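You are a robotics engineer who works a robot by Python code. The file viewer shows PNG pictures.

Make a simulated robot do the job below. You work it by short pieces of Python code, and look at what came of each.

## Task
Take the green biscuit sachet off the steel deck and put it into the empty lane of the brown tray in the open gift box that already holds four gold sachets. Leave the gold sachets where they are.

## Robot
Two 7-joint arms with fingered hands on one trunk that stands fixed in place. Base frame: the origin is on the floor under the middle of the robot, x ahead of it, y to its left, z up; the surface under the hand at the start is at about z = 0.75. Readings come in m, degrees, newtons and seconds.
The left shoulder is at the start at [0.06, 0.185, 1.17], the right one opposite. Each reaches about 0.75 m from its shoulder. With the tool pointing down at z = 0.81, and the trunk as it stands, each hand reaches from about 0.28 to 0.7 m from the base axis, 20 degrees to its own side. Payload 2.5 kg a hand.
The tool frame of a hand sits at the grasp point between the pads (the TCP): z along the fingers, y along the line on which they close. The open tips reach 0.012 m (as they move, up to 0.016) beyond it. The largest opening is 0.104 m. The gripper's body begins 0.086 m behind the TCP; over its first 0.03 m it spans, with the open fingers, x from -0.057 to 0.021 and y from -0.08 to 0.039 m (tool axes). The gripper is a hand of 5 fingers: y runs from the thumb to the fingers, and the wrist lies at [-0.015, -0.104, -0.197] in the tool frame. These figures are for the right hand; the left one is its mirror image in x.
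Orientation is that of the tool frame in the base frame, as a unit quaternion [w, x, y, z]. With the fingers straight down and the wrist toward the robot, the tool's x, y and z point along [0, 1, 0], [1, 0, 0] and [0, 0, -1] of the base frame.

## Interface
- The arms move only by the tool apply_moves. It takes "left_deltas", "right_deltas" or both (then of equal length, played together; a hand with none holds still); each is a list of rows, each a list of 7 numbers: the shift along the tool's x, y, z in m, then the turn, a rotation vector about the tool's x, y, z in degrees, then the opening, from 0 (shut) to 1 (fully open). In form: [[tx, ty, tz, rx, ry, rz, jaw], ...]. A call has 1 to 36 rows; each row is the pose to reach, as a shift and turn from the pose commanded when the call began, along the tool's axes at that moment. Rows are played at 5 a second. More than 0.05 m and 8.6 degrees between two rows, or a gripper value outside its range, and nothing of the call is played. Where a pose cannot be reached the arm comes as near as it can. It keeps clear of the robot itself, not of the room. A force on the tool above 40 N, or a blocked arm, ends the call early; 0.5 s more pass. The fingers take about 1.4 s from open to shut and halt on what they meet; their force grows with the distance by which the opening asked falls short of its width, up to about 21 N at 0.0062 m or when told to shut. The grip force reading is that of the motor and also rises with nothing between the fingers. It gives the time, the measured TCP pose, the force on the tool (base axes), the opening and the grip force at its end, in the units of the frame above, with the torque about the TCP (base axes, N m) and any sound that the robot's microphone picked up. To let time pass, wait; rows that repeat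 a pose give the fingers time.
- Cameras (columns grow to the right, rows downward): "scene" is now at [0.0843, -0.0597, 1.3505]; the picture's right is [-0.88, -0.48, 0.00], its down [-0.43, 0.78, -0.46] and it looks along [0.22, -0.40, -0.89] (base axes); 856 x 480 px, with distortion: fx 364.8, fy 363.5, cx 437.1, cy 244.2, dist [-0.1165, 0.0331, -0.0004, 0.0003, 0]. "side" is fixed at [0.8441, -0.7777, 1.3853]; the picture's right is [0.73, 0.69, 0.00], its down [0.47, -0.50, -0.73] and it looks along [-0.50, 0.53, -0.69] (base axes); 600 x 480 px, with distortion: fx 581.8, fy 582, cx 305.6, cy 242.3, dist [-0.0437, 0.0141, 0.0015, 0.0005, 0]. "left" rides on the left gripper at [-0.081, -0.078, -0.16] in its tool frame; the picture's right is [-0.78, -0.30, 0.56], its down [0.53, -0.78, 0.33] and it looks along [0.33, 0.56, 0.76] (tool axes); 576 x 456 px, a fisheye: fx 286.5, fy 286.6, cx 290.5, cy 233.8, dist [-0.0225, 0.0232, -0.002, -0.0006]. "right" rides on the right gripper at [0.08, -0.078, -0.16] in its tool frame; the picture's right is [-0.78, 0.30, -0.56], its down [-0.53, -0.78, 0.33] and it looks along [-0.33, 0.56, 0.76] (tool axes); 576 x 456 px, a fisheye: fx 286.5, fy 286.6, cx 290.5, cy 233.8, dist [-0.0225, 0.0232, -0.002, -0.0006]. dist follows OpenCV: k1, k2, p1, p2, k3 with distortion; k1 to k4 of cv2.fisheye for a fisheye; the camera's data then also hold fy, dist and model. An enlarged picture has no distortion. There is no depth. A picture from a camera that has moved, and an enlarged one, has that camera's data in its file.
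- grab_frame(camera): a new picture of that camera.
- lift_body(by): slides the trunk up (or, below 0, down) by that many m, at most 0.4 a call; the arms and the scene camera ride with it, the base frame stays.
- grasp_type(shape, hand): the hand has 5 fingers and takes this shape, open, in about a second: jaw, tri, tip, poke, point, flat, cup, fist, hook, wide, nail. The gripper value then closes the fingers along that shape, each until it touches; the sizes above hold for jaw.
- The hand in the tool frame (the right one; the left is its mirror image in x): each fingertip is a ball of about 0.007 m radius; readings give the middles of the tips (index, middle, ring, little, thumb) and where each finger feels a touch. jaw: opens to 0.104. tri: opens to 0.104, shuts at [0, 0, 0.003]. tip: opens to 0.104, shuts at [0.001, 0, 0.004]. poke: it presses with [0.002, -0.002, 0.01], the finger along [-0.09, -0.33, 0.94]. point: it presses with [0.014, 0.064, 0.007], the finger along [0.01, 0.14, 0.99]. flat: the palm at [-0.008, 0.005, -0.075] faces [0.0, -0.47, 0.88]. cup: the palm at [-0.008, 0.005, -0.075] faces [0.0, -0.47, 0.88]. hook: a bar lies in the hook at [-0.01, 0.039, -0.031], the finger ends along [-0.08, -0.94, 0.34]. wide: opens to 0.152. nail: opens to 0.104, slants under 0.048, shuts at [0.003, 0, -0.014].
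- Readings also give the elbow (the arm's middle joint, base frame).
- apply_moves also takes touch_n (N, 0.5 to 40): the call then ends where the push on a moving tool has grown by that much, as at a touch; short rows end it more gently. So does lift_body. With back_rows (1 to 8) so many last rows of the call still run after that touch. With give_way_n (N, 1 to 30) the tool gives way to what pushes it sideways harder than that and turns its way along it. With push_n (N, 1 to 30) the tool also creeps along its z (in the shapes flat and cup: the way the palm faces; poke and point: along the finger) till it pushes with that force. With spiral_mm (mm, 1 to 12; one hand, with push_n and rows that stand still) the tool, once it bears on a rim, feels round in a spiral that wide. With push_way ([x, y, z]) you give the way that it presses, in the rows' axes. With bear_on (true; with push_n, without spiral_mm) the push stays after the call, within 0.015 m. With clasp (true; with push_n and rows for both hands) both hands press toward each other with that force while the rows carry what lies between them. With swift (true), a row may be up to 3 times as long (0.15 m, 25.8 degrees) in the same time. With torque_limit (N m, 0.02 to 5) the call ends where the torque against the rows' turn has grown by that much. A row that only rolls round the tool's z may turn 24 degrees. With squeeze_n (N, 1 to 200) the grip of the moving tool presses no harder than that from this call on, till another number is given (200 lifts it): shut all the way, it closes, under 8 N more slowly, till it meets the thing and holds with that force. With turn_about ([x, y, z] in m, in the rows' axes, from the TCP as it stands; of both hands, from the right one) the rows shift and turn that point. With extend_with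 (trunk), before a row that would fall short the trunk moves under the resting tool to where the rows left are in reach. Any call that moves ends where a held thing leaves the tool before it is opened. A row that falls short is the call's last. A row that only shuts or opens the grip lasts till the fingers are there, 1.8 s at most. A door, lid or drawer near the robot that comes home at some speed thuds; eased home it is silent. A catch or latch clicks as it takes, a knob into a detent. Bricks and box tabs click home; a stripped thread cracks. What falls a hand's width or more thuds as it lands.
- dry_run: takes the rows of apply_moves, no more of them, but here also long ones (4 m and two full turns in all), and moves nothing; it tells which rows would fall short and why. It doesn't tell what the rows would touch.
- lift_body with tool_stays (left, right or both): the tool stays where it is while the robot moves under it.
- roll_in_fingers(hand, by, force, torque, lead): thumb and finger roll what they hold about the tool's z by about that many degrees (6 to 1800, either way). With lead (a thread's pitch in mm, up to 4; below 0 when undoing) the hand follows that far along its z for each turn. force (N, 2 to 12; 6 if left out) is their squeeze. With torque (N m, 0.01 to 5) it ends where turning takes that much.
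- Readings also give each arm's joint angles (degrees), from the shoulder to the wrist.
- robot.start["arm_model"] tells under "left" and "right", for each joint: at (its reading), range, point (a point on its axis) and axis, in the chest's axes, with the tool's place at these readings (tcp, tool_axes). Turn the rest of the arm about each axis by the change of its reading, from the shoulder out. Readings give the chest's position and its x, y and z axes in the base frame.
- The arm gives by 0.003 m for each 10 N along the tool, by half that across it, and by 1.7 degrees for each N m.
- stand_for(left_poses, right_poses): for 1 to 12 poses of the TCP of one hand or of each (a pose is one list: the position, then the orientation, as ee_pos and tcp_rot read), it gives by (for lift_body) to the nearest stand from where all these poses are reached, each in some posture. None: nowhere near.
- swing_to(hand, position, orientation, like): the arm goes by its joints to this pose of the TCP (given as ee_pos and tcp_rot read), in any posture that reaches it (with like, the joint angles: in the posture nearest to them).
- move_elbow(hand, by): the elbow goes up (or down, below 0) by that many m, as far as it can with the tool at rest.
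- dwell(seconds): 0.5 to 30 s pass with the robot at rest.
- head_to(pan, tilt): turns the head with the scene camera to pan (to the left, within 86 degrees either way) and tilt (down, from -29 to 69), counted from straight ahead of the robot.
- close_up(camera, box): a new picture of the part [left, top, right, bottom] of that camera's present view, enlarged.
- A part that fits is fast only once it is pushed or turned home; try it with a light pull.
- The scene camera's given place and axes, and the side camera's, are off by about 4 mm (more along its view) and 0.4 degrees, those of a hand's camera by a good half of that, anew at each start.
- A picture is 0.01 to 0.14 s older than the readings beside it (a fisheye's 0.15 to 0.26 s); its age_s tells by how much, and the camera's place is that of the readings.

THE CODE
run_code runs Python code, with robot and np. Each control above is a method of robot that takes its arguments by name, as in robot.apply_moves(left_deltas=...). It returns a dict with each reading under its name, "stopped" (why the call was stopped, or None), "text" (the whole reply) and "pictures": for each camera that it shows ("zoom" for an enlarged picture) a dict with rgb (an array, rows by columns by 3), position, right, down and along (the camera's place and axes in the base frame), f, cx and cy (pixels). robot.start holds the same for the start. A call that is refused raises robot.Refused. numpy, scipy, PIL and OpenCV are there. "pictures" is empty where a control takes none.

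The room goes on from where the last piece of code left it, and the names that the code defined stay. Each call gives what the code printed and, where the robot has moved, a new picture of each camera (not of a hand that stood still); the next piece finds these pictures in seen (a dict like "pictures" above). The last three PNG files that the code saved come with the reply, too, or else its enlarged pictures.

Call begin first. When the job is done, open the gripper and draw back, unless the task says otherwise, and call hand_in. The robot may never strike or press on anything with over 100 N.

Request:
begin()

```text
The code runs in /workdir/runs/start0.
t: 0.0
left_ee_pos: [0.4401, -0.0185, 0.9308]
left_tcp_rot: [-0.001, 0.707, 0.707, 0.001]
left_wrist_force: [0.5, 0.5, -0.1]
left_moment: [-0.02, 0.01, -0.03]
left_finger_gap: 0.1037
left_grip_force: 0.1
left_shape: jaw
left_fingertips: [[-0.0059, 0.0584, 0.0026], [0.0107, 0.0589, 0.0035], [0.0275, 0.0606, 0.0006], [0.043, 0.0561, -0.0193], [0.0009, -0.0593, 0.0019]]
left_joint angles: [28.7, -11.2, -34.2, 110.2, -14.7, -108.9, 28.5]
left_elbow: [0.2008, 0.1223, 0.9449]
right_ee_pos: [0.3309, -0.4276, 1.0514]
right_tcp_rot: [0.0, 0.707, 0.708, 0.0]
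right_wrist_force: [-0.4, 0.0, -0.1]
right_moment: [-0.01, 0.0, 0.01]
right_finger_gap: 0.1037
right_grip_force: 0.1
right_shape: jaw
right_fingertips: [[0.0056, 0.0581, 0.003], [-0.0111, 0.0584, 0.0044], [-0.0281, 0.0592, -0.0003], [-0.0426, 0.0572, -0.0194], [0.0004, -0.059, 0.0018]]
right_joint angles: [-10.5, 62.7, 55.5, 115.5, 75.4, -101.7, 2.3]
right_elbow: [0.0518, -0.4331, 1.0607]
trunk travel left (down, up): [-0.725, 0.125]
chest position: [0.0038, -0.0034, 1.1697]
chest axes: [[1.0, 0.0002, -0.0025], [-0.0002, 1.0, 0.0025], [0.0025, -0.0025, 1.0]]
head pan, tilt: [-61.2, 62.5]
at 0 s; pictures: scene, right, left, side
```

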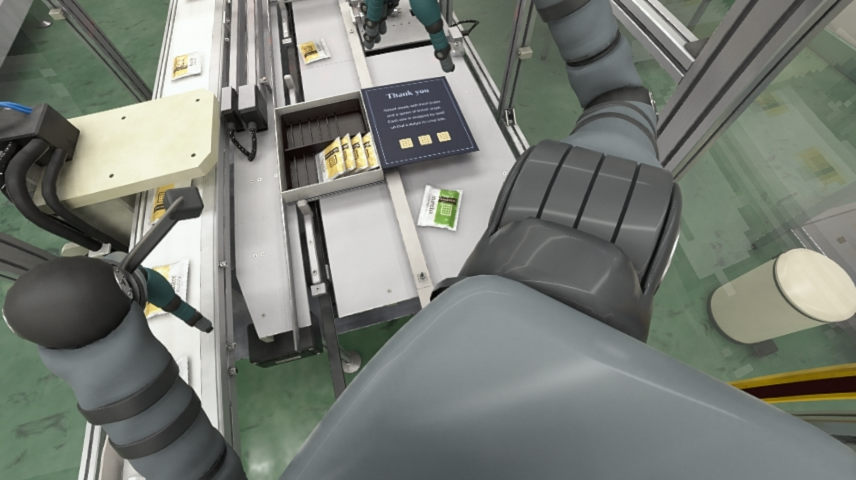

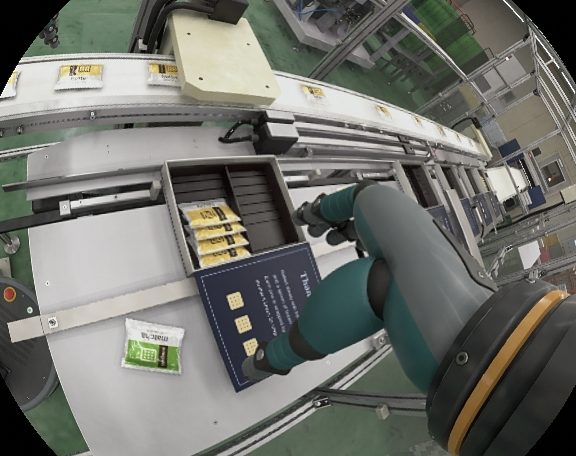

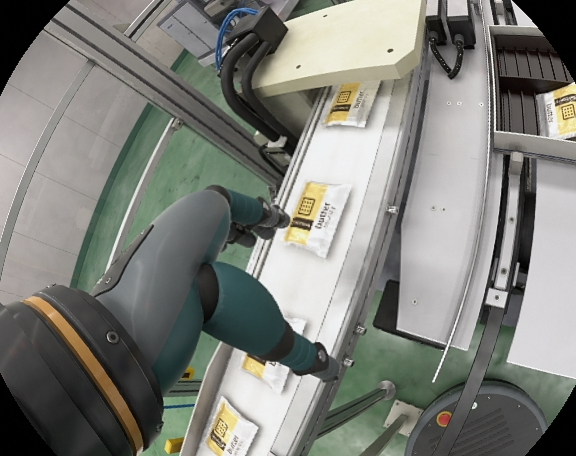

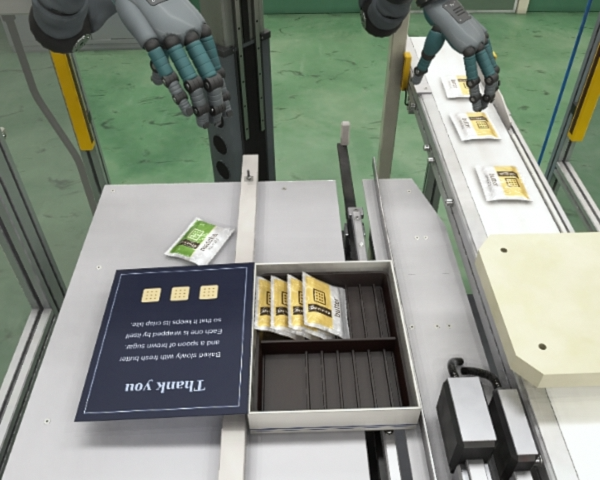

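```python
print(robot.start.keys())
for k,v in robot.start['pictures'].items():
    print(k,{a:(b if a!='rgb' else b.shape) for a,b in v.items()})
r1=robot.close_up(camera='side',box=[230,240,440,440])
r2=robot.close_up(camera='side',box=[140,195,260,285])
r3=robot.close_up(camera='scene',box=[260,70,480,250])
print(r1['text'])
print({a:(b if a!='rgb' else b.shape) for a,b in r1['pictures']['zoom'].items()})
```

```text
dict_keys(['stopped', 'text', 't', 'left_ee_pos', 'left_tcp_rot', 'left_wrist_force', 'left_moment', 'left_finger_gap', 'left_grip_force', 'left_shape', 'left_fingertips', 'left_joint angles', 'left_elbow', 'right_ee_pos', 'right_tcp_rot', 'right_wrist_force', 'right_moment', 'right_finger_gap', 'right_grip_force', 'right_shape', 'right_fingertips', 'right_joint angles', 'right_elbow', 'trunk travel left (down, up)', 'chest position', 'chest axes', 'head pan, tilt', 'pictures', 'arm_model'])
scene {'position': array([ 0.0843, -0.0597,  1.3505]), 'right': array([-0.876 , -0.4822,  0.001 ]), 'down': array([-0.429 ,  0.7783, -0.4586]), 'along': array([ 0.2203, -0.4022, -0.8887]), 'f': 364.8, 'cx': 437.1, 'cy': 244.2, 'fy': 363.5, 'dist': array([-0.1165,  0.0331, -0.0004,  0.0003,  0.    ]), 'model': 'radial', 'age_s': 0.025, 'rgb': (480, 856, 3)}
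right {'position': array([ 0.2526, -0.3493,  1.2105]), 'right': array([ 0.2954, -0.7775,  0.5551]), 'down': array([-0.7782, -0.5329, -0.3323]), 'along': array([ 0.5542, -0.3338, -0.7625]), 'f': 286.5, 'cx': 290.5, 'cy': 233.8, 'fy': 286.6, 'dist': array([-0.0225,  0.0232, -0.002 , -0.0006]), 'model': 'fisheye', 'age_s': 0.165, 'rgb': (456, 576, 3)}
left {'position': array([ 0.3627, -0.0981,  1.0899]), 'right': array([-0.2975, -0.7755, -0.5569]), 'down': array([-0.777 ,  0.5356, -0.3307]), 'along': array([ 0.5548,  0.3344, -0.7619]), 'f': 286.5, 'cx': 290.5, 'cy': 233.8, 'fy': 286.6, 'dist': array([-0.0225,  0.0232, -0.002 , -0.0006]), 'model': 'fisheye', 'age_s': 0.247, 'rgb': (456, 576, 3)}
side {'position': array([ 0.8441, -0.7777,  1.3853]), 'right': array([0.7285, 0.685 , 0.    ]), 'down': array([ 0.4701, -0.4999, -0.7274]), 'along': array([-0.4983,  0.5299, -0.6862]), 'f': 581.8, 'cx': 305.6, 'cy': 242.3, 'fy': 582.0, 'dist': array([-0.0437,  0.0141,  0.0015,  0.0005,  0.    ]), 'model': 'radial', 'age_s': 0.031, 'rgb': (480, 600, 3)}
2.38 times; it has an f, cx and cy of its own
{'position': array([ 0.8441, -0.7777,  1.3853]), 'right': array([0.7285, 0.685 , 0.    ]), 'down': array([ 0.4701, -0.4999, -0.7274]), 'along': array([-0.4983,  0.5299, -0.6862]), 'f': 1385.9, 'cx': 229.5, 'cy': 5.5, 'age_s': 0.031, 'rgb': (479, 600, 3)}
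at 0 s; pictures: 002_zoom.png, 003_zoom.png, 004_zoom.png
```

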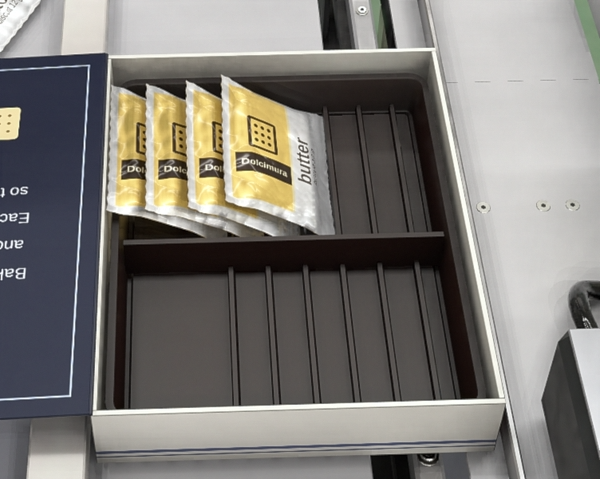

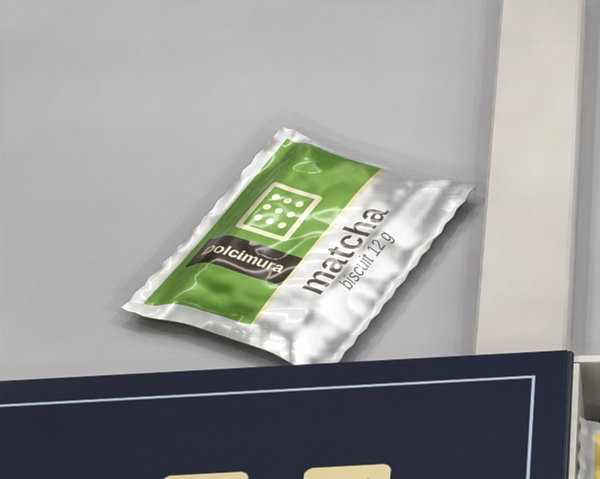

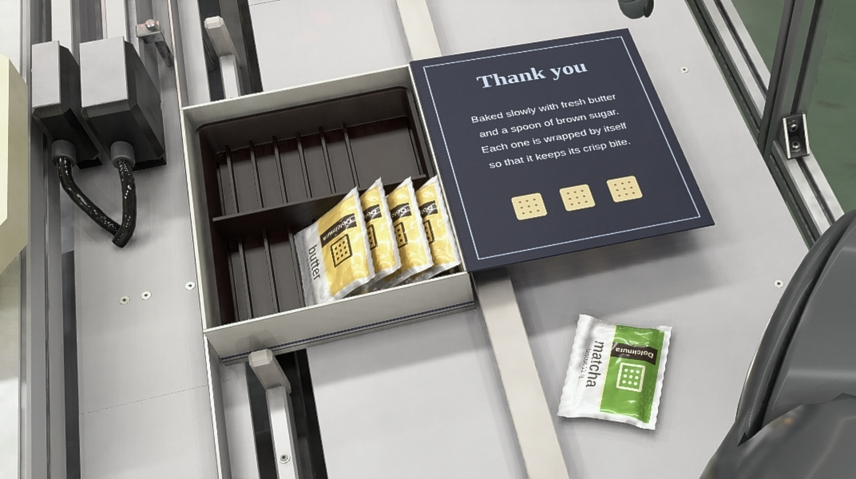

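```python
import cv2
from scipy.spatial.transform import Rotation as R
from PIL import Image
def ray(p,u,v):
    fy=p.get('fy',p['f'])
    K=np.array([[p['f'],0,p['cx']],[0,fy,p['cy']],[0,0,1.]])
    pt=np.array([[[u,v]]],float)
    m=p.get('model')
    if m=='fisheye': x,y=cv2.fisheye.undistortPoints(pt,K,np.array(p['dist'],float))[0,0]
    elif m=='radial': x,y=cv2.undistortPoints(pt,K,np.array(p['dist'],float))[0,0]
    else: x,y=(u-p['cx'])/p['f'],(v-p['cy'])/fy
    d=x*np.array(p['right'])+y*np.array(p['down'])+np.array(p['along'])
    return np.array(p['position'],float),d/np.linalg.norm(d)
def onz(p,u,v,z):
    o,d=ray(p,u,v); return o+d*(z-o[2])/d[2]
def tri(*obs):
    A=np.zeros((3,3));b=np.zeros(3);rs=[]
    for p,u,v in obs:
        o,d=ray(p,u,v);M=np.eye(3)-np.outer(d,d);A+=M;b+=M@o;rs.append((o,M))
    x=np.linalg.solve(A,b)
    return x.round(4),[round(float(np.linalg.norm(M@(x-o))),4) for o,M in rs]
def proj(p,X):
    X=np.atleast_2d(np.array(X,float))
    Rm=np.array([p['right'],p['down'],p['along']])
    c=(X-np.array(p['position']))@Rm.T
    fy=p.get('fy',p['f'])
    K=np.array([[p['f'],0,p['cx']],[0,fy,p['cy']],[0,0,1.]])
    m=p.get('model')
    if m=='fisheye': return cv2.fisheye.projectPoints(c[:,None,:].copy(),np.zeros(3),np.zeros(3),K,np.array(p['dist'],float))[0][:,0]
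    d=np.array(p['dist'],float) if m=='radial' else np.zeros(5)
    return cv2.projectPoints(c,np.zeros(3),np.zeros(3),K,d)[0][:,0]
z1=r1['pictures']['zoom'];z2=r2['pictures']['zoom'];z3=r3['pictures']['zoom']
print('box rim near robot, lid side',tri((z1,108,56),(z3,470,272)))
print('box rim near robot, far x',tri((z1,436,49),(z3,204,331)))
print('box rim far, far x',tri((z1,504,400),(z3,182,107)))
print('box rim far, lid side',tri((z1,93,413),(z3,410,65)))
print('divider end',tri((z1,443,234),(z3,212,218)))
print('sach A',tri((z2,283,128),(z3,655,430)))
print('sach B',tri((z2,475,186),(z3,558,415)))
print('sach C',tri((z2,122,307),(z3,672,327)))
print('gold top',tri((z1,222,76),(z3,374,277)),tri((z1,226,202),(z3,357,187)))
print('gold bot',tri((z1,334,234),(z3,293,234)))
S=robot.start['pictures']
print('lid corners',tri((S['side'],116,270),(z3,715,224)),tri((S['side'],75,421),(z3,628,29)))
print('deck screw',tri((S['side'],99,267),(z3,779,284)),tri((S['side'],47,421),(z3,685,70)))
r4=robot.close_up(camera='right',box=[100,290,210,400])
r5=robot.close_up(camera='right',box=[150,140,330,290])
r6=robot.close_up(camera='scene',box=[400,170,480,245])
```

```text
box rim near robot, lid side (array([ 0.393 , -0.4042,  0.7956]), [0.0002, 0.0002])
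box rim near robot, far x (array([ 0.533 , -0.2645,  0.796 ]), [0.0011, 0.0011])
box rim far, far x (array([ 0.6996, -0.4336,  0.7983]), [0.0003, 0.0003])
box rim far, lid side (array([ 0.5619, -0.5711,  0.7965]), [0.0004, 0.0004])
divider end (array([ 0.6133, -0.3608,  0.7797]), [0.0017, 0.0017])
sach A (array([ 0.2144, -0.3713,  0.7553]), [0.0004, 0.0004])
sach B (array([ 0.2835, -0.3473,  0.7563]), [0.0007, 0.0007])
sach C (array([ 0.2455, -0.46  ,  0.7562]), [0.0004, 0.0004])
gold top (array([ 0.454 , -0.3671,  0.794 ]), [0.0016, 0.0016]) (array([ 0.5199, -0.4346,  0.7941]), [0.0007, 0.0007])
gold bot (array([ 0.5614, -0.3897,  0.7605]), [0.0014, 0.0014])
lid corners (array([ 0.2524, -0.5441,  0.788 ]), [0.0003, 0.0003]) (array([ 0.4221, -0.7121,  0.7892]), [0.0006, 0.0006])
deck screw (array([ 0.1902, -0.544 ,  0.7504]), [0.0, 0.0]) (array([ 0.3706, -0.7315,  0.7512]), [0.0005, 0.0005])
at 0 s; pictures: 005_zoom.png, 006_zoom.png, 007_zoom.png
```

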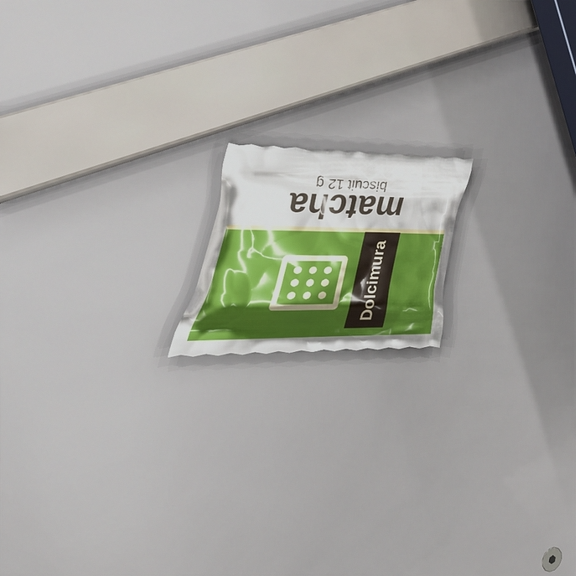

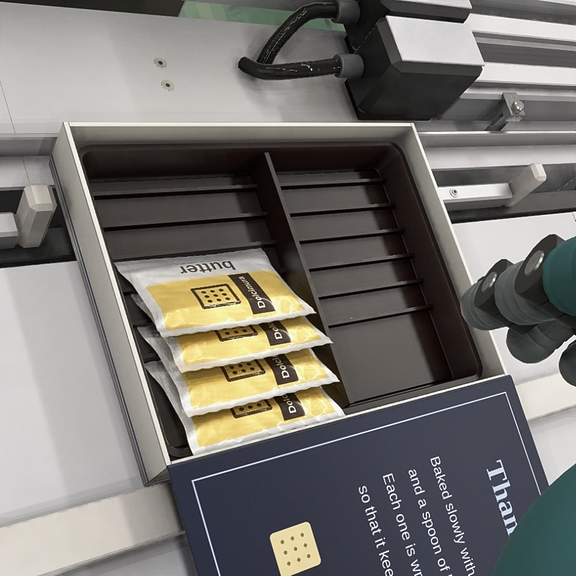

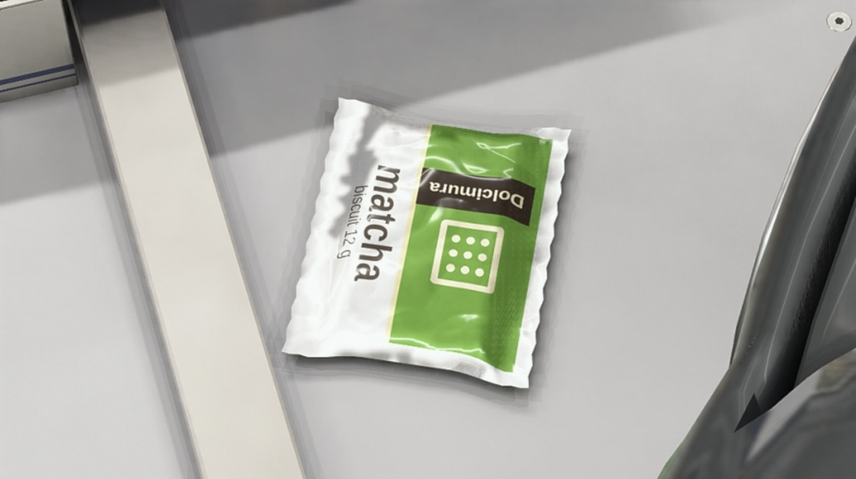

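```python
z4=r4['pictures']['zoom'];z5=r5['pictures']['zoom'];z6=r6['pictures']['zoom']
print('A',tri((z2,283,128),(z6,528,388),(z4,168,357)))
print('B',tri((z2,475,186),(z6,282,352),(z4,228,143)))
print('C',tri((z2,122,307),(z6,571,129),(z4,440,347)))
print('D',tri((z6,339,97),(z4,474,159)))
print('icon centre',tri((z2,279,211),(z6,467,256),(z4,309,283)))
print('box', tri((z1,436,49),(z3,204,331),(z5,66,123)),tri((z1,504,400),(z3,182,107),(z5,413,123)),tri((z1,93,413),(z3,410,65),(z5,506,375)),tri((z1,108,56),(z3,470,272),(z5,168,465)))
print('div end',tri((z1,443,234),(z3,212,218),(z5,267,153)))
print('rib end',tri((z1,231,268),(z5,333,322)))
print(robot.start['arm_model']['right'])
def quat_from(yaw,tilt_y=0,tilt_x=0):
    y=np.array([np.cos(np.radians(yaw)),np.sin(np.radians(yaw)),0]);z=np.array([0,0,-1.]);x=np.cross(y,z)
    M=np.array([x,y,z]).T@R.from_euler('y',tilt_y,degrees=True).as_matrix()@R.from_euler('x',tilt_x,degrees=True).as_matrix()
    q=R.from_matrix(M).as_quat();return [q[3],q[0],q[1],q[2]],M
for tilt in [0,-10,-20,-30]:
    q,M=quat_from(45,tilt)
    print(tilt,M[:,2].round(2))
    for P in [(0.587,-0.458,0.765),(0.587,-0.458,0.85)]:
        r=robot.stand_for(right_poses=[list(P)+q]); print(P,r['text'])
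```

```text
A (array([ 0.2144, -0.3716,  0.7554]), [0.0002, 0.0008, 0.0006])
B (array([ 0.2838, -0.3471,  0.7562]), [0.001, 0.0012, 0.0002])
C (array([ 0.2455, -0.4603,  0.7564]), [0.0001, 0.0007, 0.0006])
D (array([ 0.3156, -0.4365,  0.7551]), [0.0008, 0.0008])
icon centre (array([ 0.2504, -0.401 ,  0.7602]), [0.0005, 0.0011, 0.0006])
box (array([ 0.5329, -0.265 ,  0.7957]), [0.0006, 0.0016, 0.0011]) (array([ 0.6993, -0.4334,  0.7978]), [0.0002, 0.0008, 0.0007]) (array([ 0.5615, -0.571 ,  0.796 ]), [0.0002, 0.0008, 0.0007]) (array([ 0.3932, -0.404 ,  0.7957]), [0.0, 0.0004, 0.0004])
div end (array([ 0.6128, -0.3609,  0.7791]), [0.0011, 0.0024, 0.0013])
rib end (array([ 0.5378, -0.4522,  0.7684]), [0.001, 0.001])
{'at': [-10.51, 62.72, 55.54, 115.49, 75.38, -101.66, 2.34], 'range': [[-66.0, 170.0], [-23.0, 147.0], [-147.0, 147.0], [2.0, 144.0], [-164.0, 164.0], [-115.0, 115.0], [-172.0, 172.0]], 'point': [[0.0571, -0.1219, 0.0004], [0.0571, -0.1821, 0.0006], [0.0504, -0.2542, -0.0358], [0.0486, -0.4299, -0.1082], [0.1066, -0.4457, -0.0495], [0.2205, -0.4382, 0.081], [0.2538, -0.4384, 0.0372]], 'axis': [[0.0, -1.0, 0.0025], [-0.9837, 0.0004, 0.1799], [-0.0825, -0.8899, -0.4486], [-0.7206, -0.2577, 0.6436], [0.6569, 0.0432, 0.7527], [0.0327, -0.9991, 0.0288], [0.605, -0.0031, -0.7962]], 'slides': [False, False, False, False, False, False, False], 'tcp': [0.3257, -0.424, -0.1159], 'tool_axes': [[-0.0003, 1.0, -0.0041], [1.0, 0.0003, 0.004], [0.004, -0.0041, -1.0]]}
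0 [ 0.  0. -1.]
(0.587, -0.458, 0.765) by: None
(0.587, -0.458, 0.85) by: None
-10 [ 0.12 -0.12 -0.98]
(0.587, -0.458, 0.765) by: None
(0.587, -0.458, 0.85) by: None
-20 [ 0.24 -0.24 -0.94]
(0.587, -0.458, 0.765) by: None
(0.587, -0.458, 0.85) by: None
-30 [ 0.35 -0.35 -0.87]
(0.587, -0.458, 0.765) by: -0.2
(0.587, -0.458, 0.85) by: -0.1
at 0 s; pictures: scene, side
```

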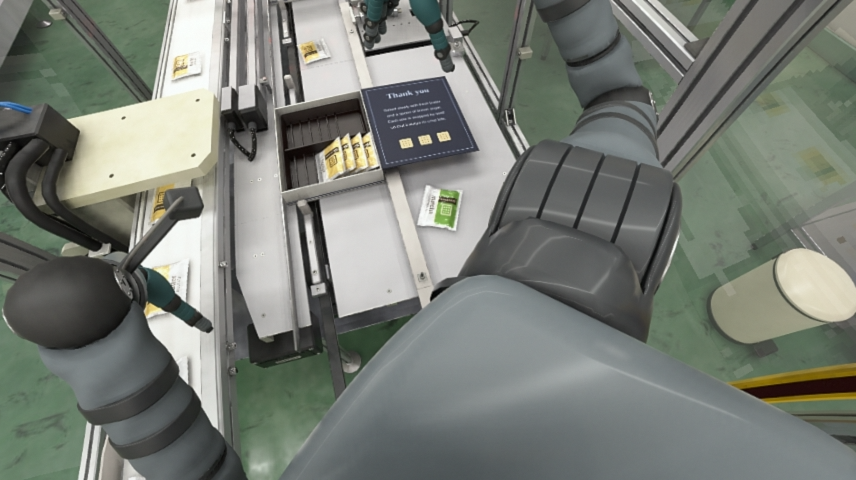

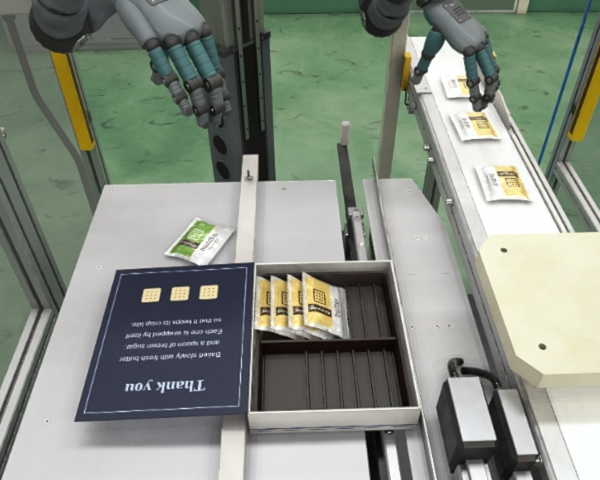

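```python
U=np.array([1,1,0])/np.sqrt(2);V=np.array([1,-1,0])/np.sqrt(2);P0=np.array([0.3932,-0.404,0])
def uv(P): P=np.array(P,float);return np.array([(P-P0)@U,(P-P0)@V,P[2]]).round(4)
def W(u,v,z): return P0+u*U+v*V+np.array([0,0,z])
for tilt in [-20,-25,-30,-35]:
    q,M=quat_from(45,tilt)
    out=[]
    for u in [0.07,0.11]:
      for v in [0.16,0.175]:
        r=robot.stand_for(right_poses=[list(W(u,v,0.77))+q,list(W(u,v,0.85))+q]); out.append((u,v,r['text']))
    print(tilt,out)
    q,M=quat_from(19,tilt)
    print(' pick',robot.stand_for(right_poses=[[0.265,-0.404,0.757]+q,[0.265,-0.404,0.87]+q])['text'])
r=robot.grasp_type(shape='tip',hand='right');print(r['text'])
```

```text
-20 [(0.07, 0.16, 'by: None'), (0.07, 0.175, 'by: None'), (0.11, 0.16, 'by: None'), (0.11, 0.175, 'by: None')]
 pick by: 0.0
-25 [(0.07, 0.16, 'by: -0.2'), (0.07, 0.175, 'by: None'), (0.11, 0.16, 'by: -0.2'), (0.11, 0.175, 'by: None')]
 pick by: 0.0
-30 [(0.07, 0.16, 'by: -0.2'), (0.07, 0.175, 'by: -0.2'), (0.11, 0.16, 'by: -0.2'), (0.11, 0.175, 'by: -0.2')]
 pick by: 0.0
-35 [(0.07, 0.16, 'by: -0.2'), (0.07, 0.175, 'by: -0.2'), (0.11, 0.16, 'by: -0.2'), (0.11, 0.175, 'by: -0.2')]
 pick by: 0.0
t: 0.9
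left_ee_pos: [0.4398, -0.0185, 0.9308]
left_tcp_rot: [-0.001, 0.707, 0.707, 0.001]
left_wrist_force: [-0.6, 0.1, -0.1]
left_moment: [0.0, -0.02, -0.01]
left_finger_gap: 0.1037
left_grip_force: 0.1
left_shape: jaw
left_fingertips: [[-0.0059, 0.0584, 0.0026], [0.0107, 0.0589, 0.0035], [0.0275, 0.0606, 0.0006], [0.043, 0.0561, -0.0193], [0.0009, -0.0593, 0.0019]]
left_joint angles: [28.7, -11.2, -34.2, 110.2, -14.7, -109.0, 28.5]
left_elbow: [0.2004, 0.1191, 0.9479]
right_ee_pos: [0.3301, -0.4287, 1.0513]
right_tcp_rot: [0.0, 0.707, 0.708, 0.0]
right_wrist_force: [0.4, 0.2, 1.2]
right_moment: [0.01, 0.02, -0.02]
right_finger_gap: 0.1033
right_grip_force: 0.1
right_shape: tip
right_fingertips: [[0.0004, 0.0581, 0.0031], [-0.0091, -0.0032, -0.0431], [-0.0242, -0.0069, -0.0487], [-0.0357, -0.0096, -0.0562], [0.0004, -0.059, 0.0018]]
right_joint angles: [-10.5, 62.7, 55.7, 115.5, 75.5, -101.8, 2.4]
right_elbow: [0.0518, -0.4331, 1.0607]
trunk travel left (down, up): [-0.725, 0.125]
chest position: [0.0038, -0.0034, 1.1697]
chest axes: [[1.0, 0.0, -0.0025], [0.0001, 1.0, 0.0025], [0.0025, -0.0025, 1.0]]
head pan, tilt: [-61.2, 62.5]
at 1 s; pictures: scene, side
```

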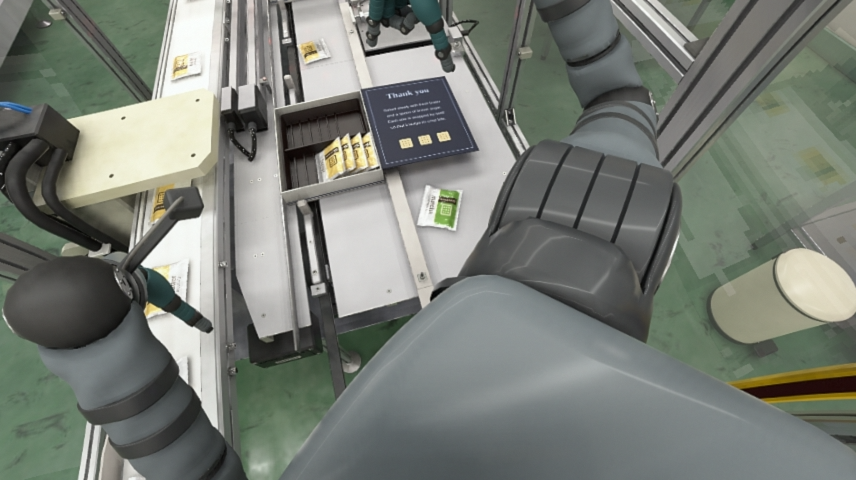

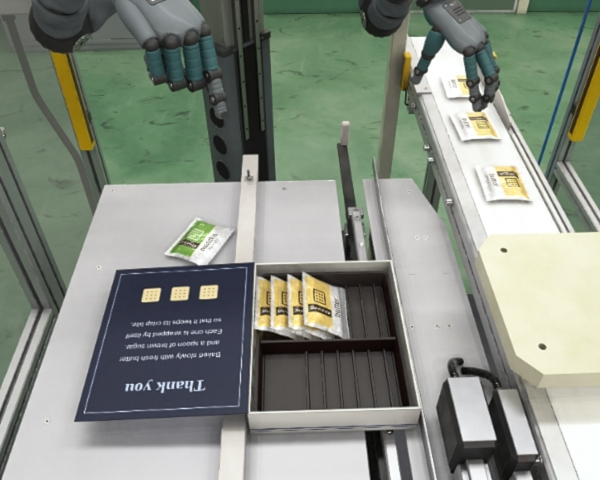

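```python
from scipy.optimize import least_squares
AM=robot.start['arm_model']
def fk(qd,side='right'):
    m=AM[side];Rm=np.eye(3);t=np.zeros(3);pts=[]
    for i in range(7):
        a=np.array(m['axis'][i]);a/=np.linalg.norm(a);p=np.array(m['point'][i])
        pts.append(Rm@p+t)
        Ri=R.from_rotvec(a*np.radians(qd[i]-m['at'][i])).as_matrix()
        t=Rm@(p-Ri@p)+t;Rm=Rm@Ri
    return Rm@np.array(m['tcp'])+t,Rm@np.array(m['tool_axes']).T,np.array(pts)
def ik(P,M,q0,chest,side='right',w=0.0003):
    m=AM[side];lo,hi=np.array(m['range']).T
    def f(q):
        p,Rm,_=fk(q,side)
        return np.r_[(p+chest-P)*10,R.from_matrix(Rm@M.T).as_rotvec()*2,(q-q0)*w*0.1]
    s=least_squares(f,np.clip(q0,lo+1,hi-1),bounds=(lo,hi))
    p,Rm,pts=fk(s.x,side)
    return s.x,np.linalg.norm(p+chest-P),pts+chest
q0=np.array(r['right_joint angles'],float)
for dz in [-0.1,-0.15,-0.2]:
  ch=np.array([0.0038,-0.0034,1.1697+dz])
  for tilt in [-30,-35]:
    for nm,P,yaw in [('pick',[0.265,-0.404,0.757],19),('place',W(0.09,0.175,0.77),45),('over',W(0.09,0.175,0.85),45)]:
        q,e,pts=ik(np.array(P),quat_from(yaw,tilt)[1],q0,ch)
        print(dz,tilt,nm,q.round(0),round(e,4),'elbow',pts[3].round(3),'wrist',pts[5].round(3))
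print('conv sachet',tri((S['side'],503,183),(S['left'],316,217)),)
print('cream plate',tri((S['side'],540,388),(S['scene'],217,96)),tri((S['side'],503,250),(S['left'],390,51)))
print('bolt',tri((S['side'],248,177),(S['scene'],422,277),(S['right'],53,322)))
```

```text
-0.1 -30 pick [-47.  23.  44. 137.  41. -56. -38.] 0.0 elbow [-0.108 -0.302  0.894] wrist [ 0.138 -0.357  0.935]
-0.1 -30 place [ 44.  37.   6.  46.  52. -63. -89.] 0.0 elbow [ 0.226 -0.349  0.931] wrist [ 0.446 -0.477  0.948]
-0.1 -30 over [ 50.  41.   3.  54.  51. -73. -80.] 0.0 elbow [ 0.23  -0.362  0.954] wrist [ 0.446 -0.477  1.028]
-0.1 -35 pick [-49.  21.  40. 138.  33. -52. -36.] 0.0 elbow [-0.116 -0.296  0.898] wrist [ 0.133 -0.343  0.927]
-0.1 -35 place [ 38.  37.   6.  54.  53. -59. -88.] 0.0 elbow [ 0.209 -0.351  0.915] wrist [ 0.435 -0.467  0.94 ]
-0.1 -35 over [ 44.  42.   3.  62.  52. -69. -79.] 0.0 elbow [ 0.215 -0.366  0.939] wrist [ 0.435 -0.467  1.02 ]
-0.15 -30 pick [-43.  24.  53. 143.  48. -70. -37.] 0.0 elbow [-0.093 -0.311  0.836] wrist [ 0.138 -0.357  0.935]
-0.15 -30 place [ 47.  39.   4.  52.  52. -70. -83.] 0.0 elbow [ 0.227 -0.358  0.894] wrist [ 0.446 -0.477  0.948]
-0.15 -30 over [ 56.  42.   1.  55.  50. -79. -77.] 0.0 elbow [ 0.239 -0.366  0.927] wrist [ 0.446 -0.477  1.028]
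-0.15 -35 pick [ -7.  -3.  63. 144.  36. -96. -75.] 0.0029 elbow [ 0.037 -0.189  0.751] wrist [ 0.134 -0.347  0.926]
-0.15 -35 place [ 41.  40.   4.  60.  53. -65. -82.] 0.0 elbow [ 0.211 -0.361  0.879] wrist [ 0.435 -0.467  0.94 ]
-0.15 -35 over [ 50.  43.   2.  63.  51. -75. -76.] 0.0 elbow [ 0.225 -0.371  0.911] wrist [ 0.435 -0.467  1.02 ]
-0.2 -30 pick [   1.   13.   65.  144.   43. -115.  -60.] 0.005 elbow [ 0.075 -0.264  0.711] wrist [ 0.141 -0.366  0.936]
-0.2 -30 place [ 52.  41.   2.  55.  51. -76. -79.] 0.0 elbow [ 0.233 -0.364  0.863] wrist [ 0.446 -0.477  0.948]
-0.2 -30 over [ 65.  42.  -1.  54.  48. -85. -76.] 0.0 elbow [ 0.251 -0.367  0.905] wrist [ 0.446 -0.477  1.028]
-0.2 -35 pick [   5.    9.   67.  144.   39. -115.  -70.] 0.0125 elbow [ 0.093 -0.245  0.708] wrist [ 0.139 -0.366  0.929]
-0.2 -35 place [ 46.  42.   3.  63.  52. -72. -78.] 0.0 elbow [ 0.218 -0.368  0.847] wrist [ 0.435 -0.467  0.94 ]
-0.2 -35 over [ 59.  44.  -0.  62.  50. -81. -74.] 0.0 elbow [ 0.238 -0.372  0.887] wrist [ 0.435 -0.467  1.02 ]
conv sachet (array([ 0.5646, -0.0156,  0.8124]), [0.0009, 0.0009])
cream plate (array([ 0.7889, -0.3668,  0.8529]), [0.0067, 0.0067]) (array([ 0.6651, -0.2207,  0.8738]), [0.0006, 0.0006])
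bolt (array([ 0.2181, -0.2545,  0.7759]), [0.0023, 0.0022, 0.0011])
at 1 s; pictures: none, as the robot has not moved
```

```python
last=r
def pose(rd=None,side='right'):
    rd=rd or last
    q=rd[side+'_tcp_rot'];return np.array(rd[side+'_ee_pos'],float),R.from_quat([q[1],q[2],q[3],q[0]]).as_matrix()
def rows_to(P,M,jaw,step=0.025,astep=5,side='right',hold=0):
    p0,M0=pose(side=side)
    d=M0.T@(np.array(P,float)-p0);rv=np.degrees(R.from_matrix(M0.T@M).as_rotvec())
    n=int(max(1,np.ceil(np.linalg.norm(d)/step),np.ceil(np.linalg.norm(rv)/astep)))
    rows=[list(map(float,np.r_[d*(i+1)/n,rv*(i+1)/n,jaw])) for i in range(n)]
    return rows+[rows[-1]]*hold
def show(rd):
    p,M=pose(rd)
    print('t',rd['t'],'stopped',rd['stopped'],'pos',p,'uv',uv(p),'z-axis',M[:,2].round(3),'y-axis',M[:,1].round(3))
    print(' F',rd['right_wrist_force'],'gap',rd['right_finger_gap'],'grip',rd['right_grip_force'],'q',rd['right_joint angles'],'elbow',rd['right_elbow'],'chest',rd['chest position'])
    for l in rd['text'].split('\n'):
        if not l.startswith(('left_','right_ee','right_tcp','right_wrist','right_finger_gap','right_grip','right_joint','right_elbow','chest','head','trunk','t:','right_shape')): print('  |',l)
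def go(P,M,jaw,step=0.025,astep=5,hold=0,**kw):
    global last
    last=robot.apply_moves(right_deltas=rows_to(P,M,jaw,step,astep,hold=hold),**kw);show(last);return last
last=robot.lift_body(by=-0.12,tool_stays='both');print(last['text'])
TILT=-33
Mp=quat_from(45,TILT)[1]
print(robot.dry_run(right_deltas=rows_to(W(0.09,0.175,0.90),Mp,1.0))['text'])
print(robot.dry_run(right_deltas=rows_to(W(0.09,0.175,0.77),Mp,1.0))['text'])
```

```text
t: 1.9
left_ee_pos: [0.4403, -0.0178, 0.9323]
left_tcp_rot: [-0.001, 0.707, 0.707, 0.001]
left_wrist_force: [-0.1, -0.2, 0.1]
left_moment: [0.0, -0.02, -0.01]
left_finger_gap: 0.1037
left_grip_force: 0.1
left_shape: jaw
left_fingertips: [[-0.0059, 0.0584, 0.0026], [0.0107, 0.0589, 0.0035], [0.0275, 0.0606, 0.0006], [0.043, 0.0561, -0.0193], [0.0009, -0.0593, 0.0019]]
left_joint angles: [31.8, -12.6, -33.4, 111.0, -14.6, -112.8, 27.4]
left_elbow: [0.2119, 0.1134, 0.9393]
left hand out of reach, approached as far as the arm can: row 1
right_ee_pos: [0.3301, -0.4288, 1.0515]
right_tcp_rot: [0.0, 0.707, 0.708, 0.0]
right_wrist_force: [0.2, -0.5, 1.3]
right_moment: [0.0, 0.01, 0.01]
right_finger_gap: 0.104
right_grip_force: 0.1
right_shape: tip
right_fingertips: [[-0.0004, 0.0586, 0.0016], [-0.0094, -0.0029, -0.0468], [-0.0244, -0.0076, -0.0546], [-0.0356, -0.0074, -0.0616], [-0.001, -0.0607, 0.0013]]
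right_joint angles: [-8.8, 66.3, 56.0, 113.9, 77.9, -103.4, 3.9]
right_elbow: [0.0564, -0.4386, 1.0563]
trunk travel left (down, up): [-0.703, 0.147]
chest position: [0.0031, -0.0041, 1.1489]
chest axes: [[1.0, 0.0, -0.0025], [0.0, 1.0, 0.0025], [0.0025, -0.0025, 1.0]]
head pan, tilt: [-61.2, 62.5]
every row is in reach
right fingertips at the last pose, as now bent (base frame): [[0.622, -0.424, 0.898], [0.565, -0.453, 0.944], [0.569, -0.462, 0.96], [0.572, -0.467, 0.971], [0.538, -0.507, 0.898]]
every row is in reach
right fingertips at the last pose, as now bent (base frame): [[0.622, -0.424, 0.768], [0.565, -0.453, 0.814], [0.569, -0.462, 0.83], [0.572, -0.467, 0.841], [0.538, -0.507, 0.768]]
at 2 s; pictures: scene, side
```

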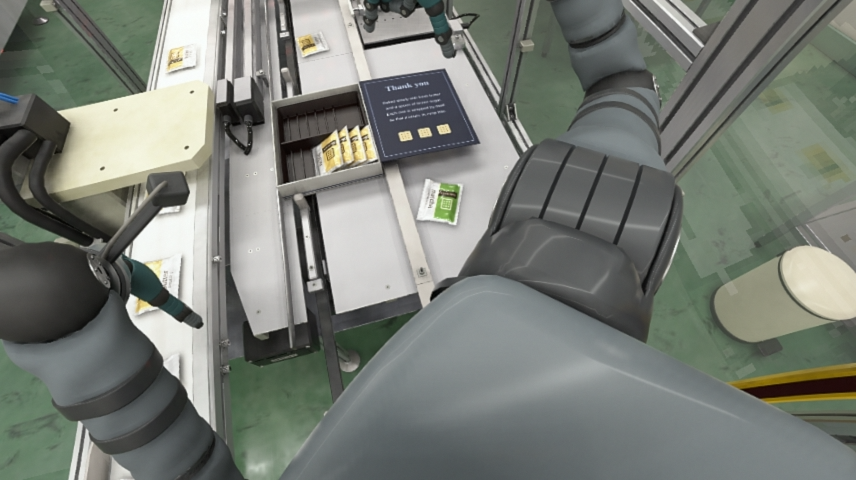

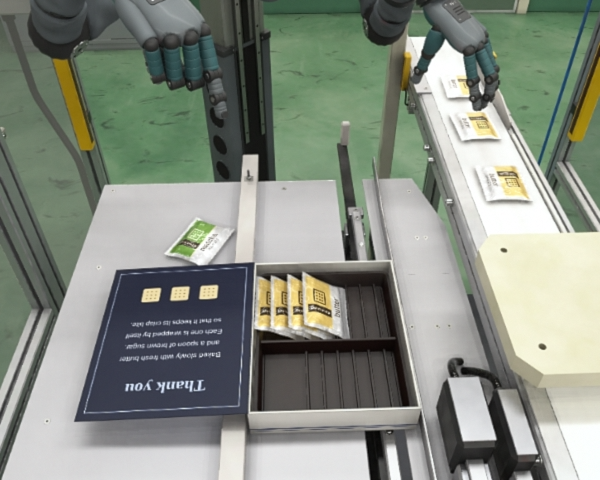

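```python
pl,Ml=pose(side='left')
rows=rows_to(pl+np.array([0.02,0.06,0.08]),Ml@R.from_euler('x',-28,degrees=True).as_matrix(),1.0,side='left')
print(robot.dry_run(left_deltas=rows)['text'])
last=robot.apply_moves(left_deltas=rows);print(last['stopped'],last['left_ee_pos'],last['left_joint angles'],last['left_elbow'])
last=robot.lift_body(by=-0.06,tool_stays='right');show(last);print(last['left_ee_pos'],last['left_elbow'])
go(W(0.09,0.175,0.90),Mp,1.0)
```

```text
every row is in reach
left fingertips at the last pose, as now bent (base frame): [[0.512, 0.037, 1.035], [0.513, 0.054, 1.035], [0.512, 0.071, 1.039], [0.501, 0.086, 1.054], [0.408, 0.043, 0.981]]
stopped in row 4 (left hand): the arm was blocked (upper arm on something outside); the commanded pose is now the measured one [0.4444, -0.002, 0.9542] [34.2, -5.0, -37.5, 118.4, -11.4, -112.2, 32.1] [0.2241, 0.1487, 0.9365]
t 3.9 stopped the arm was blocked (left upper arm on something outside, left, 1.00 m up); the commanded pose is now the measured one pos [ 0.331  -0.4289  1.0503] uv [-0.0616 -0.0264  1.0503] z-axis [ 0.  0. -1.] y-axis [1.    0.001 0.   ]
 F [-0.4, -0.9, -0.4] gap 0.104 grip 0.2 q [-8.1, 67.9, 55.9, 113.4, 78.9, -103.8, 4.8] elbow [0.0569, -0.4401, 1.0535] chest [0.003, -0.005, 1.1403]
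  | right_moment: [-0.04, 0.05, 0.01]
  | right_fingertips: [[-0.0004, 0.0586, 0.0016], [-0.0094, -0.0029, -0.0468], [-0.0244, -0.0076, -0.0546], [-0.0356, -0.0074, -0.0616], [-0.001, -0.0607, 0.0013]]
  | the left upper arm leant on something, up to 14 N
  | stops so far: 2
  | stopped: the arm was blocked (left upper arm on something outside, left, 1.00 m up); the commanded pose is now the measured one
[0.4463, -0.0015, 0.9448] [0.2213, 0.1498, 0.927]
t 7.8 stopped None pos [ 0.5797 -0.4631  0.8982] uv [0.0901 0.1737 0.8982] z-axis [ 0.382 -0.385 -0.84 ] y-axis [ 0.709  0.706 -0.001]
 F [0.1, 0.0, -0.5] gap 0.104 grip 0.0 q [45.9, 52.4, -19.5, 59.8, 70.3, -57.9, -73.0] elbow [0.194, -0.3947, 1.0348] chest [0.0042, -0.0046, 1.1386]
  | right_moment: [0.0, 0.0, -0.01]
  | right_fingertips: [[-0.0004, 0.0586, 0.0016], [-0.0094, -0.0029, -0.0468], [-0.0244, -0.0076, -0.0546], [-0.0356, -0.0074, -0.0616], [-0.001, -0.0607, 0.0013]]
  | right joints allow a turn about the tool's z of: [170.0, -30.0]
  | the left upper arm leant on something, up to 9 N
  | stops so far: 2
at 8 s; pictures: scene, right, left, side
```

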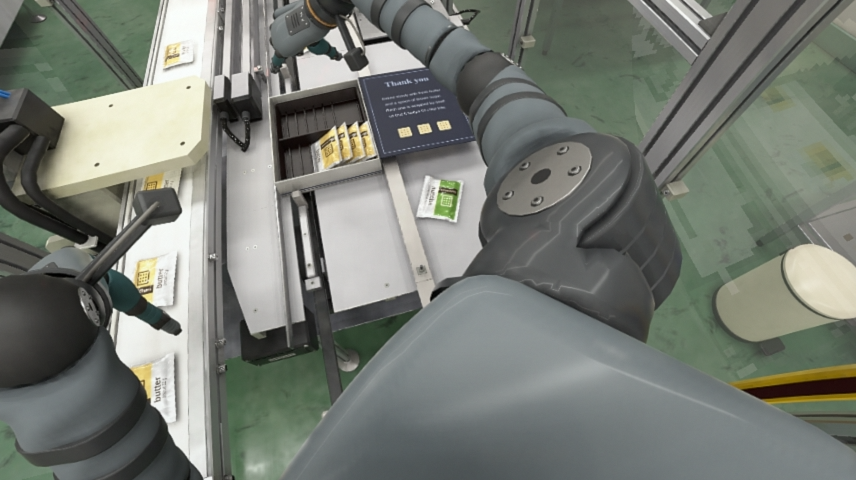

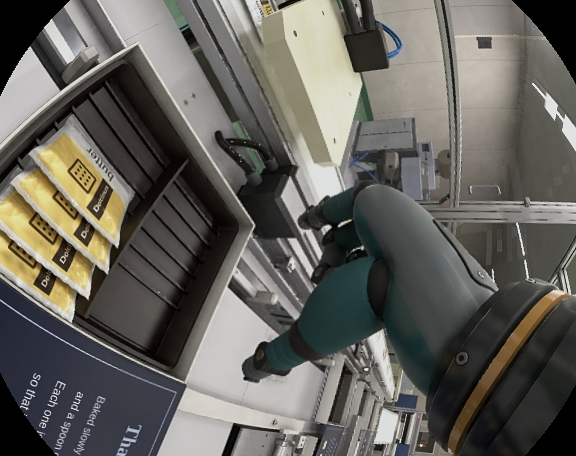

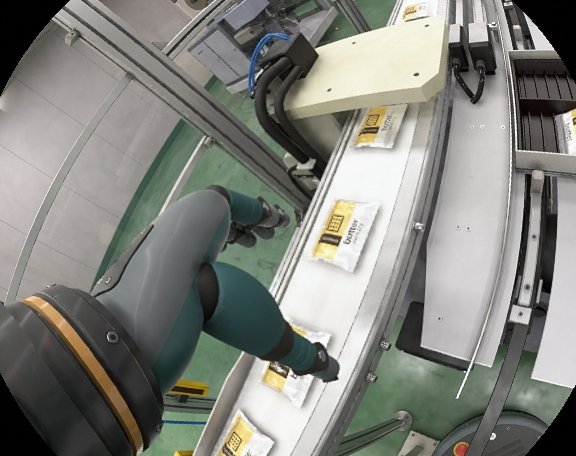

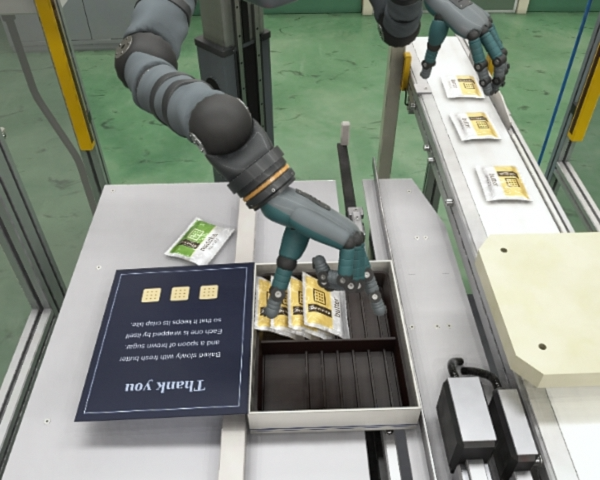

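```python
pl,Ml=pose(side='left')
Ml0=quat_from(0)[1]
rows=rows_to(np.array([0.438,-0.024,0.922]),Ml0,1.0,side='left',step=0.012,astep=3)
last=robot.apply_moves(left_deltas=rows);print(last['text'])
last=robot.head_to(pan=45,tilt=50);print(last['stopped'],[l for l in last['text'].split('\n') if 'lean' in l])
```

```text
t: 9.3
left_ee_pos: [0.4354, -0.0228, 0.9235]
left_tcp_rot: [0.003, 0.707, 0.707, 0.001]
left_wrist_force: [0.4, 0.9, -0.5]
left_moment: [0.0, 0.0, -0.02]
left_finger_gap: 0.1037
left_grip_force: 0.1
left_shape: jaw
left_fingertips: [[-0.0059, 0.0584, 0.0026], [0.0107, 0.0589, 0.0035], [0.0275, 0.0606, 0.0006], [0.043, 0.0561, -0.0193], [0.0009, -0.0593, 0.0019]]
left_joint angles: [36.6, -6.0, -40.1, 111.7, -5.5, -114.7, 38.0]
left_elbow: [0.2292, 0.1421, 0.936]
right_ee_pos: [0.5797, -0.4631, 0.8984]
right_tcp_rot: [0.261, 0.368, 0.886, -0.109]
right_wrist_force: [-0.6, -0.9, 0.7]
right_moment: [0.0, -0.02, 0.01]
right_finger_gap: 0.104
right_grip_force: 0.1
right_shape: tip
right_fingertips: [[-0.0004, 0.0586, 0.0016], [-0.0094, -0.0029, -0.0468], [-0.0244, -0.0076, -0.0546], [-0.0356, -0.0074, -0.0616], [-0.001, -0.0607, 0.0013]]
right_joint angles: [45.7, 52.4, -19.4, 59.6, 70.5, -57.7, -73.3]
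right_elbow: [0.1952, -0.3954, 1.0366]
left joints allow a turn about the tool's z of: [170.0, 0.0]
the left upper arm leant on something, up to 13 N
trunk travel left (down, up): [-0.695, 0.155]
chest position: [0.0032, -0.0036, 1.1406]
chest axes: [[1.0, 0.0, -0.0037], [0.0, 1.0, 0.0023], [0.0037, -0.0023, 1.0]]
head pan, tilt: [-61.2, 62.5]
stops so far: 2
None []
at 12 s; pictures: scene, left, side
```

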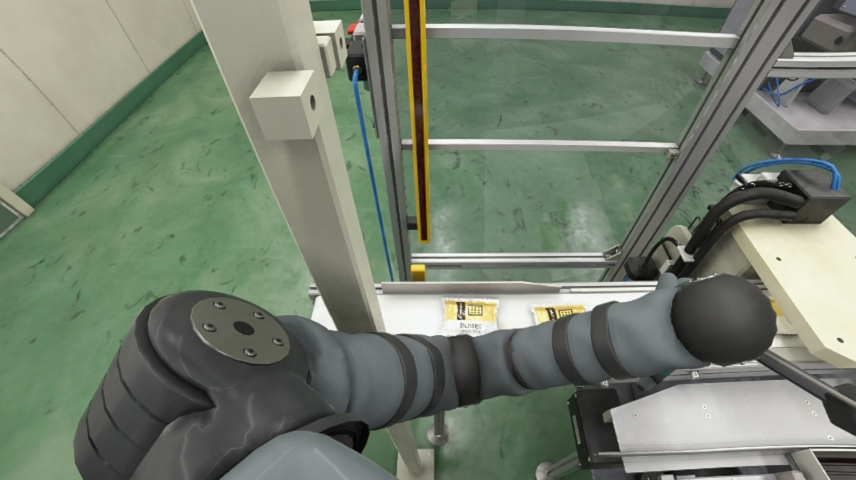

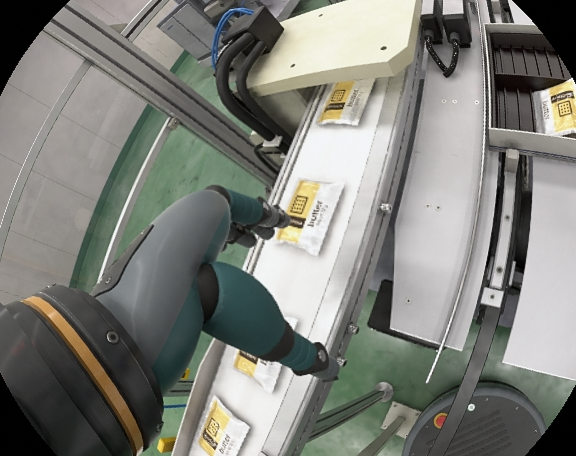

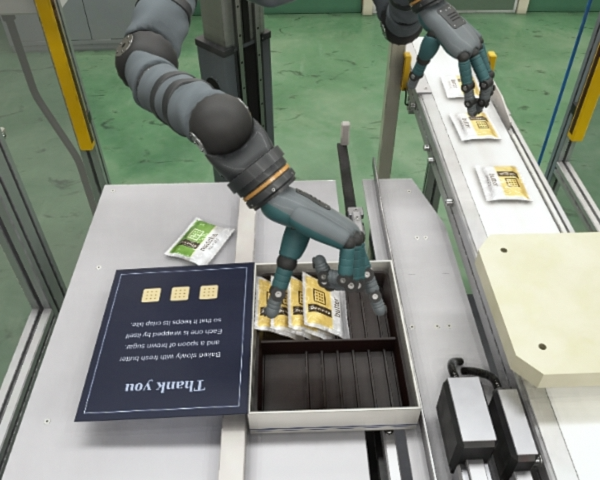

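```python
sc=seen['scene'];sd=seen['side']
print(last['text'])
for (u,v) in [(397,476),(434,476),(434,450),(415,455)]: print('floor',onz(sc,u,v,0).round(3))
# vertical edges: intersect plan-view lines
def plan(p,u,v):
    o,d=ray(p,u,v);return o[:2],d[:2]/np.linalg.norm(d[:2])
def inter(a,b):
    t=np.linalg.solve(np.array([a[1],-b[1]]).T,b[0]-a[0]);return a[0]+t[0]*a[1]
for nm,(u,v) in dict(left=(262,170),mid=(345,240),right=(352,200)).items():
    print(nm,[inter(plan(sc,u,v),plan(sd,uu,100)).round(3) for uu in (384,399)])
ch=np.array(last['chest position']);ql=np.array(last['left_joint angles'],float)
print(fk(ql,'left')[2]+ch)
robot.close_up(camera='side',box=[320,0,500,190]);
```

```text
t: 11.6
left_ee_pos: [0.4354, -0.023, 0.9235]
left_tcp_rot: [0.003, 0.707, 0.707, 0.0]
left_wrist_force: [0.1, 0.2, -1.0]
left_moment: [0.01, 0.01, 0.03]
left_finger_gap: 0.1037
left_grip_force: 0.0
left_shape: jaw
left_fingertips: [[-0.0059, 0.0584, 0.0026], [0.0107, 0.0589, 0.0035], [0.0275, 0.0606, 0.0006], [0.043, 0.0561, -0.0193], [0.0009, -0.0593, 0.0019]]
left_joint angles: [36.6, -6.1, -40.1, 111.7, -5.5, -114.7, 38.0]
left_elbow: [0.2292, 0.1421, 0.936]
right_ee_pos: [0.5798, -0.463, 0.8985]
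right_tcp_rot: [0.261, 0.368, 0.886, -0.109]
right_wrist_force: [-0.6, 0.0, 0.2]
right_moment: [0.02, -0.02, 0.01]
right_finger_gap: 0.104
right_grip_force: 0.0
right_shape: tip
right_fingertips: [[-0.0004, 0.0586, 0.0016], [-0.0094, -0.0029, -0.0468], [-0.0244, -0.0076, -0.0546], [-0.0356, -0.0074, -0.0616], [-0.001, -0.0607, 0.0013]]
right_joint angles: [45.7, 52.4, -19.4, 59.5, 70.6, -57.7, -73.4]
right_elbow: [0.1952, -0.3954, 1.0366]
trunk travel left (down, up): [-0.695, 0.155]
chest position: [0.0033, -0.0035, 1.1406]
chest axes: [[1.0, 0.0, -0.0037], [0.0, 1.0, 0.0022], [0.0037, -0.0022, 1.0]]
head pan, tilt: [44.9, 50.0]
stops so far: 2
floor [0.117 0.249 0.   ]
floor [0.201 0.165 0.   ]
floor [0.257 0.221 0.   ]
floor [0.201 0.254 0.   ]
left [array([0.151, 0.225]), array([0.162, 0.271])]
mid [array([0.172, 0.194]), array([0.188, 0.231])]
right [array([0.179, 0.185]), array([0.196, 0.219])]
[[ 0.0604      0.1242      1.1404    ]
 [ 0.06040683  0.1844      1.14020047]
 [ 0.10858192  0.17561814  1.07576454]
 [ 0.23246463  0.14238154  0.93545737]
 [ 0.27307807  0.09048075  0.98745897]
 [ 0.32707615 -0.0056111   1.12140158]
 [ 0.36068425 -0.00595692  1.0778388 ]]
at 12 s; pictures: 051_zoom.png
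```

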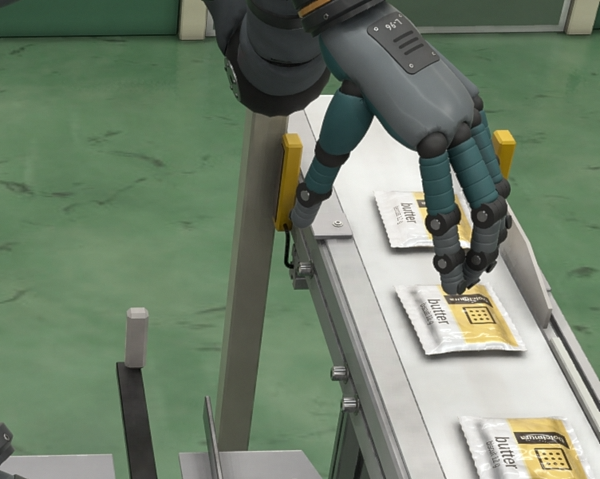

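```python
POST=np.array([0.18,0.222])
def left_clear(rd):
    pts=fk(np.array(rd['left_joint angles'],float),'left')[2]+np.array(rd['chest position'])
    a,b=pts[1][:2],pts[3][:2];t=np.clip((POST-a)@(b-a)/((b-a)@(b-a)),0,1)
    return round(float(np.linalg.norm(a+t*(b-a)-POST)),4)
def lrep(rd):
    lean=[l for l in rd['text'].split('\n') if 'lean' in l or 'out of reach' in l]
    print(rd['stopped'],rd['left_ee_pos'],rd['left_joint angles'],'elbow',rd['left_elbow'],'clear',left_clear(rd),'chest',rd['chest position'][2],lean)
    return rd['stopped'] is None and not any('lean' in l for l in lean)
print('start clear',left_clear(robot.start),'now',left_clear(last))
wl=np.array([0.015,-0.104,-0.197])
for i in range(3):
    pl,Ml=pose(side='left');wr=pl+Ml@wl
    Mn=Ml@R.from_euler('x',-7,degrees=True).as_matrix()
    wn=wr+np.array([-0.012,-0.02,0.0])
    last=robot.apply_moves(left_deltas=rows_to(wn-Mn@wl,Mn,1.0,side='left',step=0.01,astep=2.5))
    if not lrep(last): break
```

```text
start clear 0.0833 now 0.0649
stopped in row 3 (left hand): the arm was blocked (upper arm on something outside); the commanded pose is now the measured one [0.4399, -0.0337, 0.9285] [38.6, -5.0, -43.3, 111.5, -5.0, -113.4, 41.3] elbow [0.2407, 0.1495, 0.9388] clear 0.0633 chest 1.1407 ['the left upper arm leant on something, up to 35 N']
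at 12 s; hardest press of base, trunk or arm so far: 33 N; pictures: scene, left, side
```

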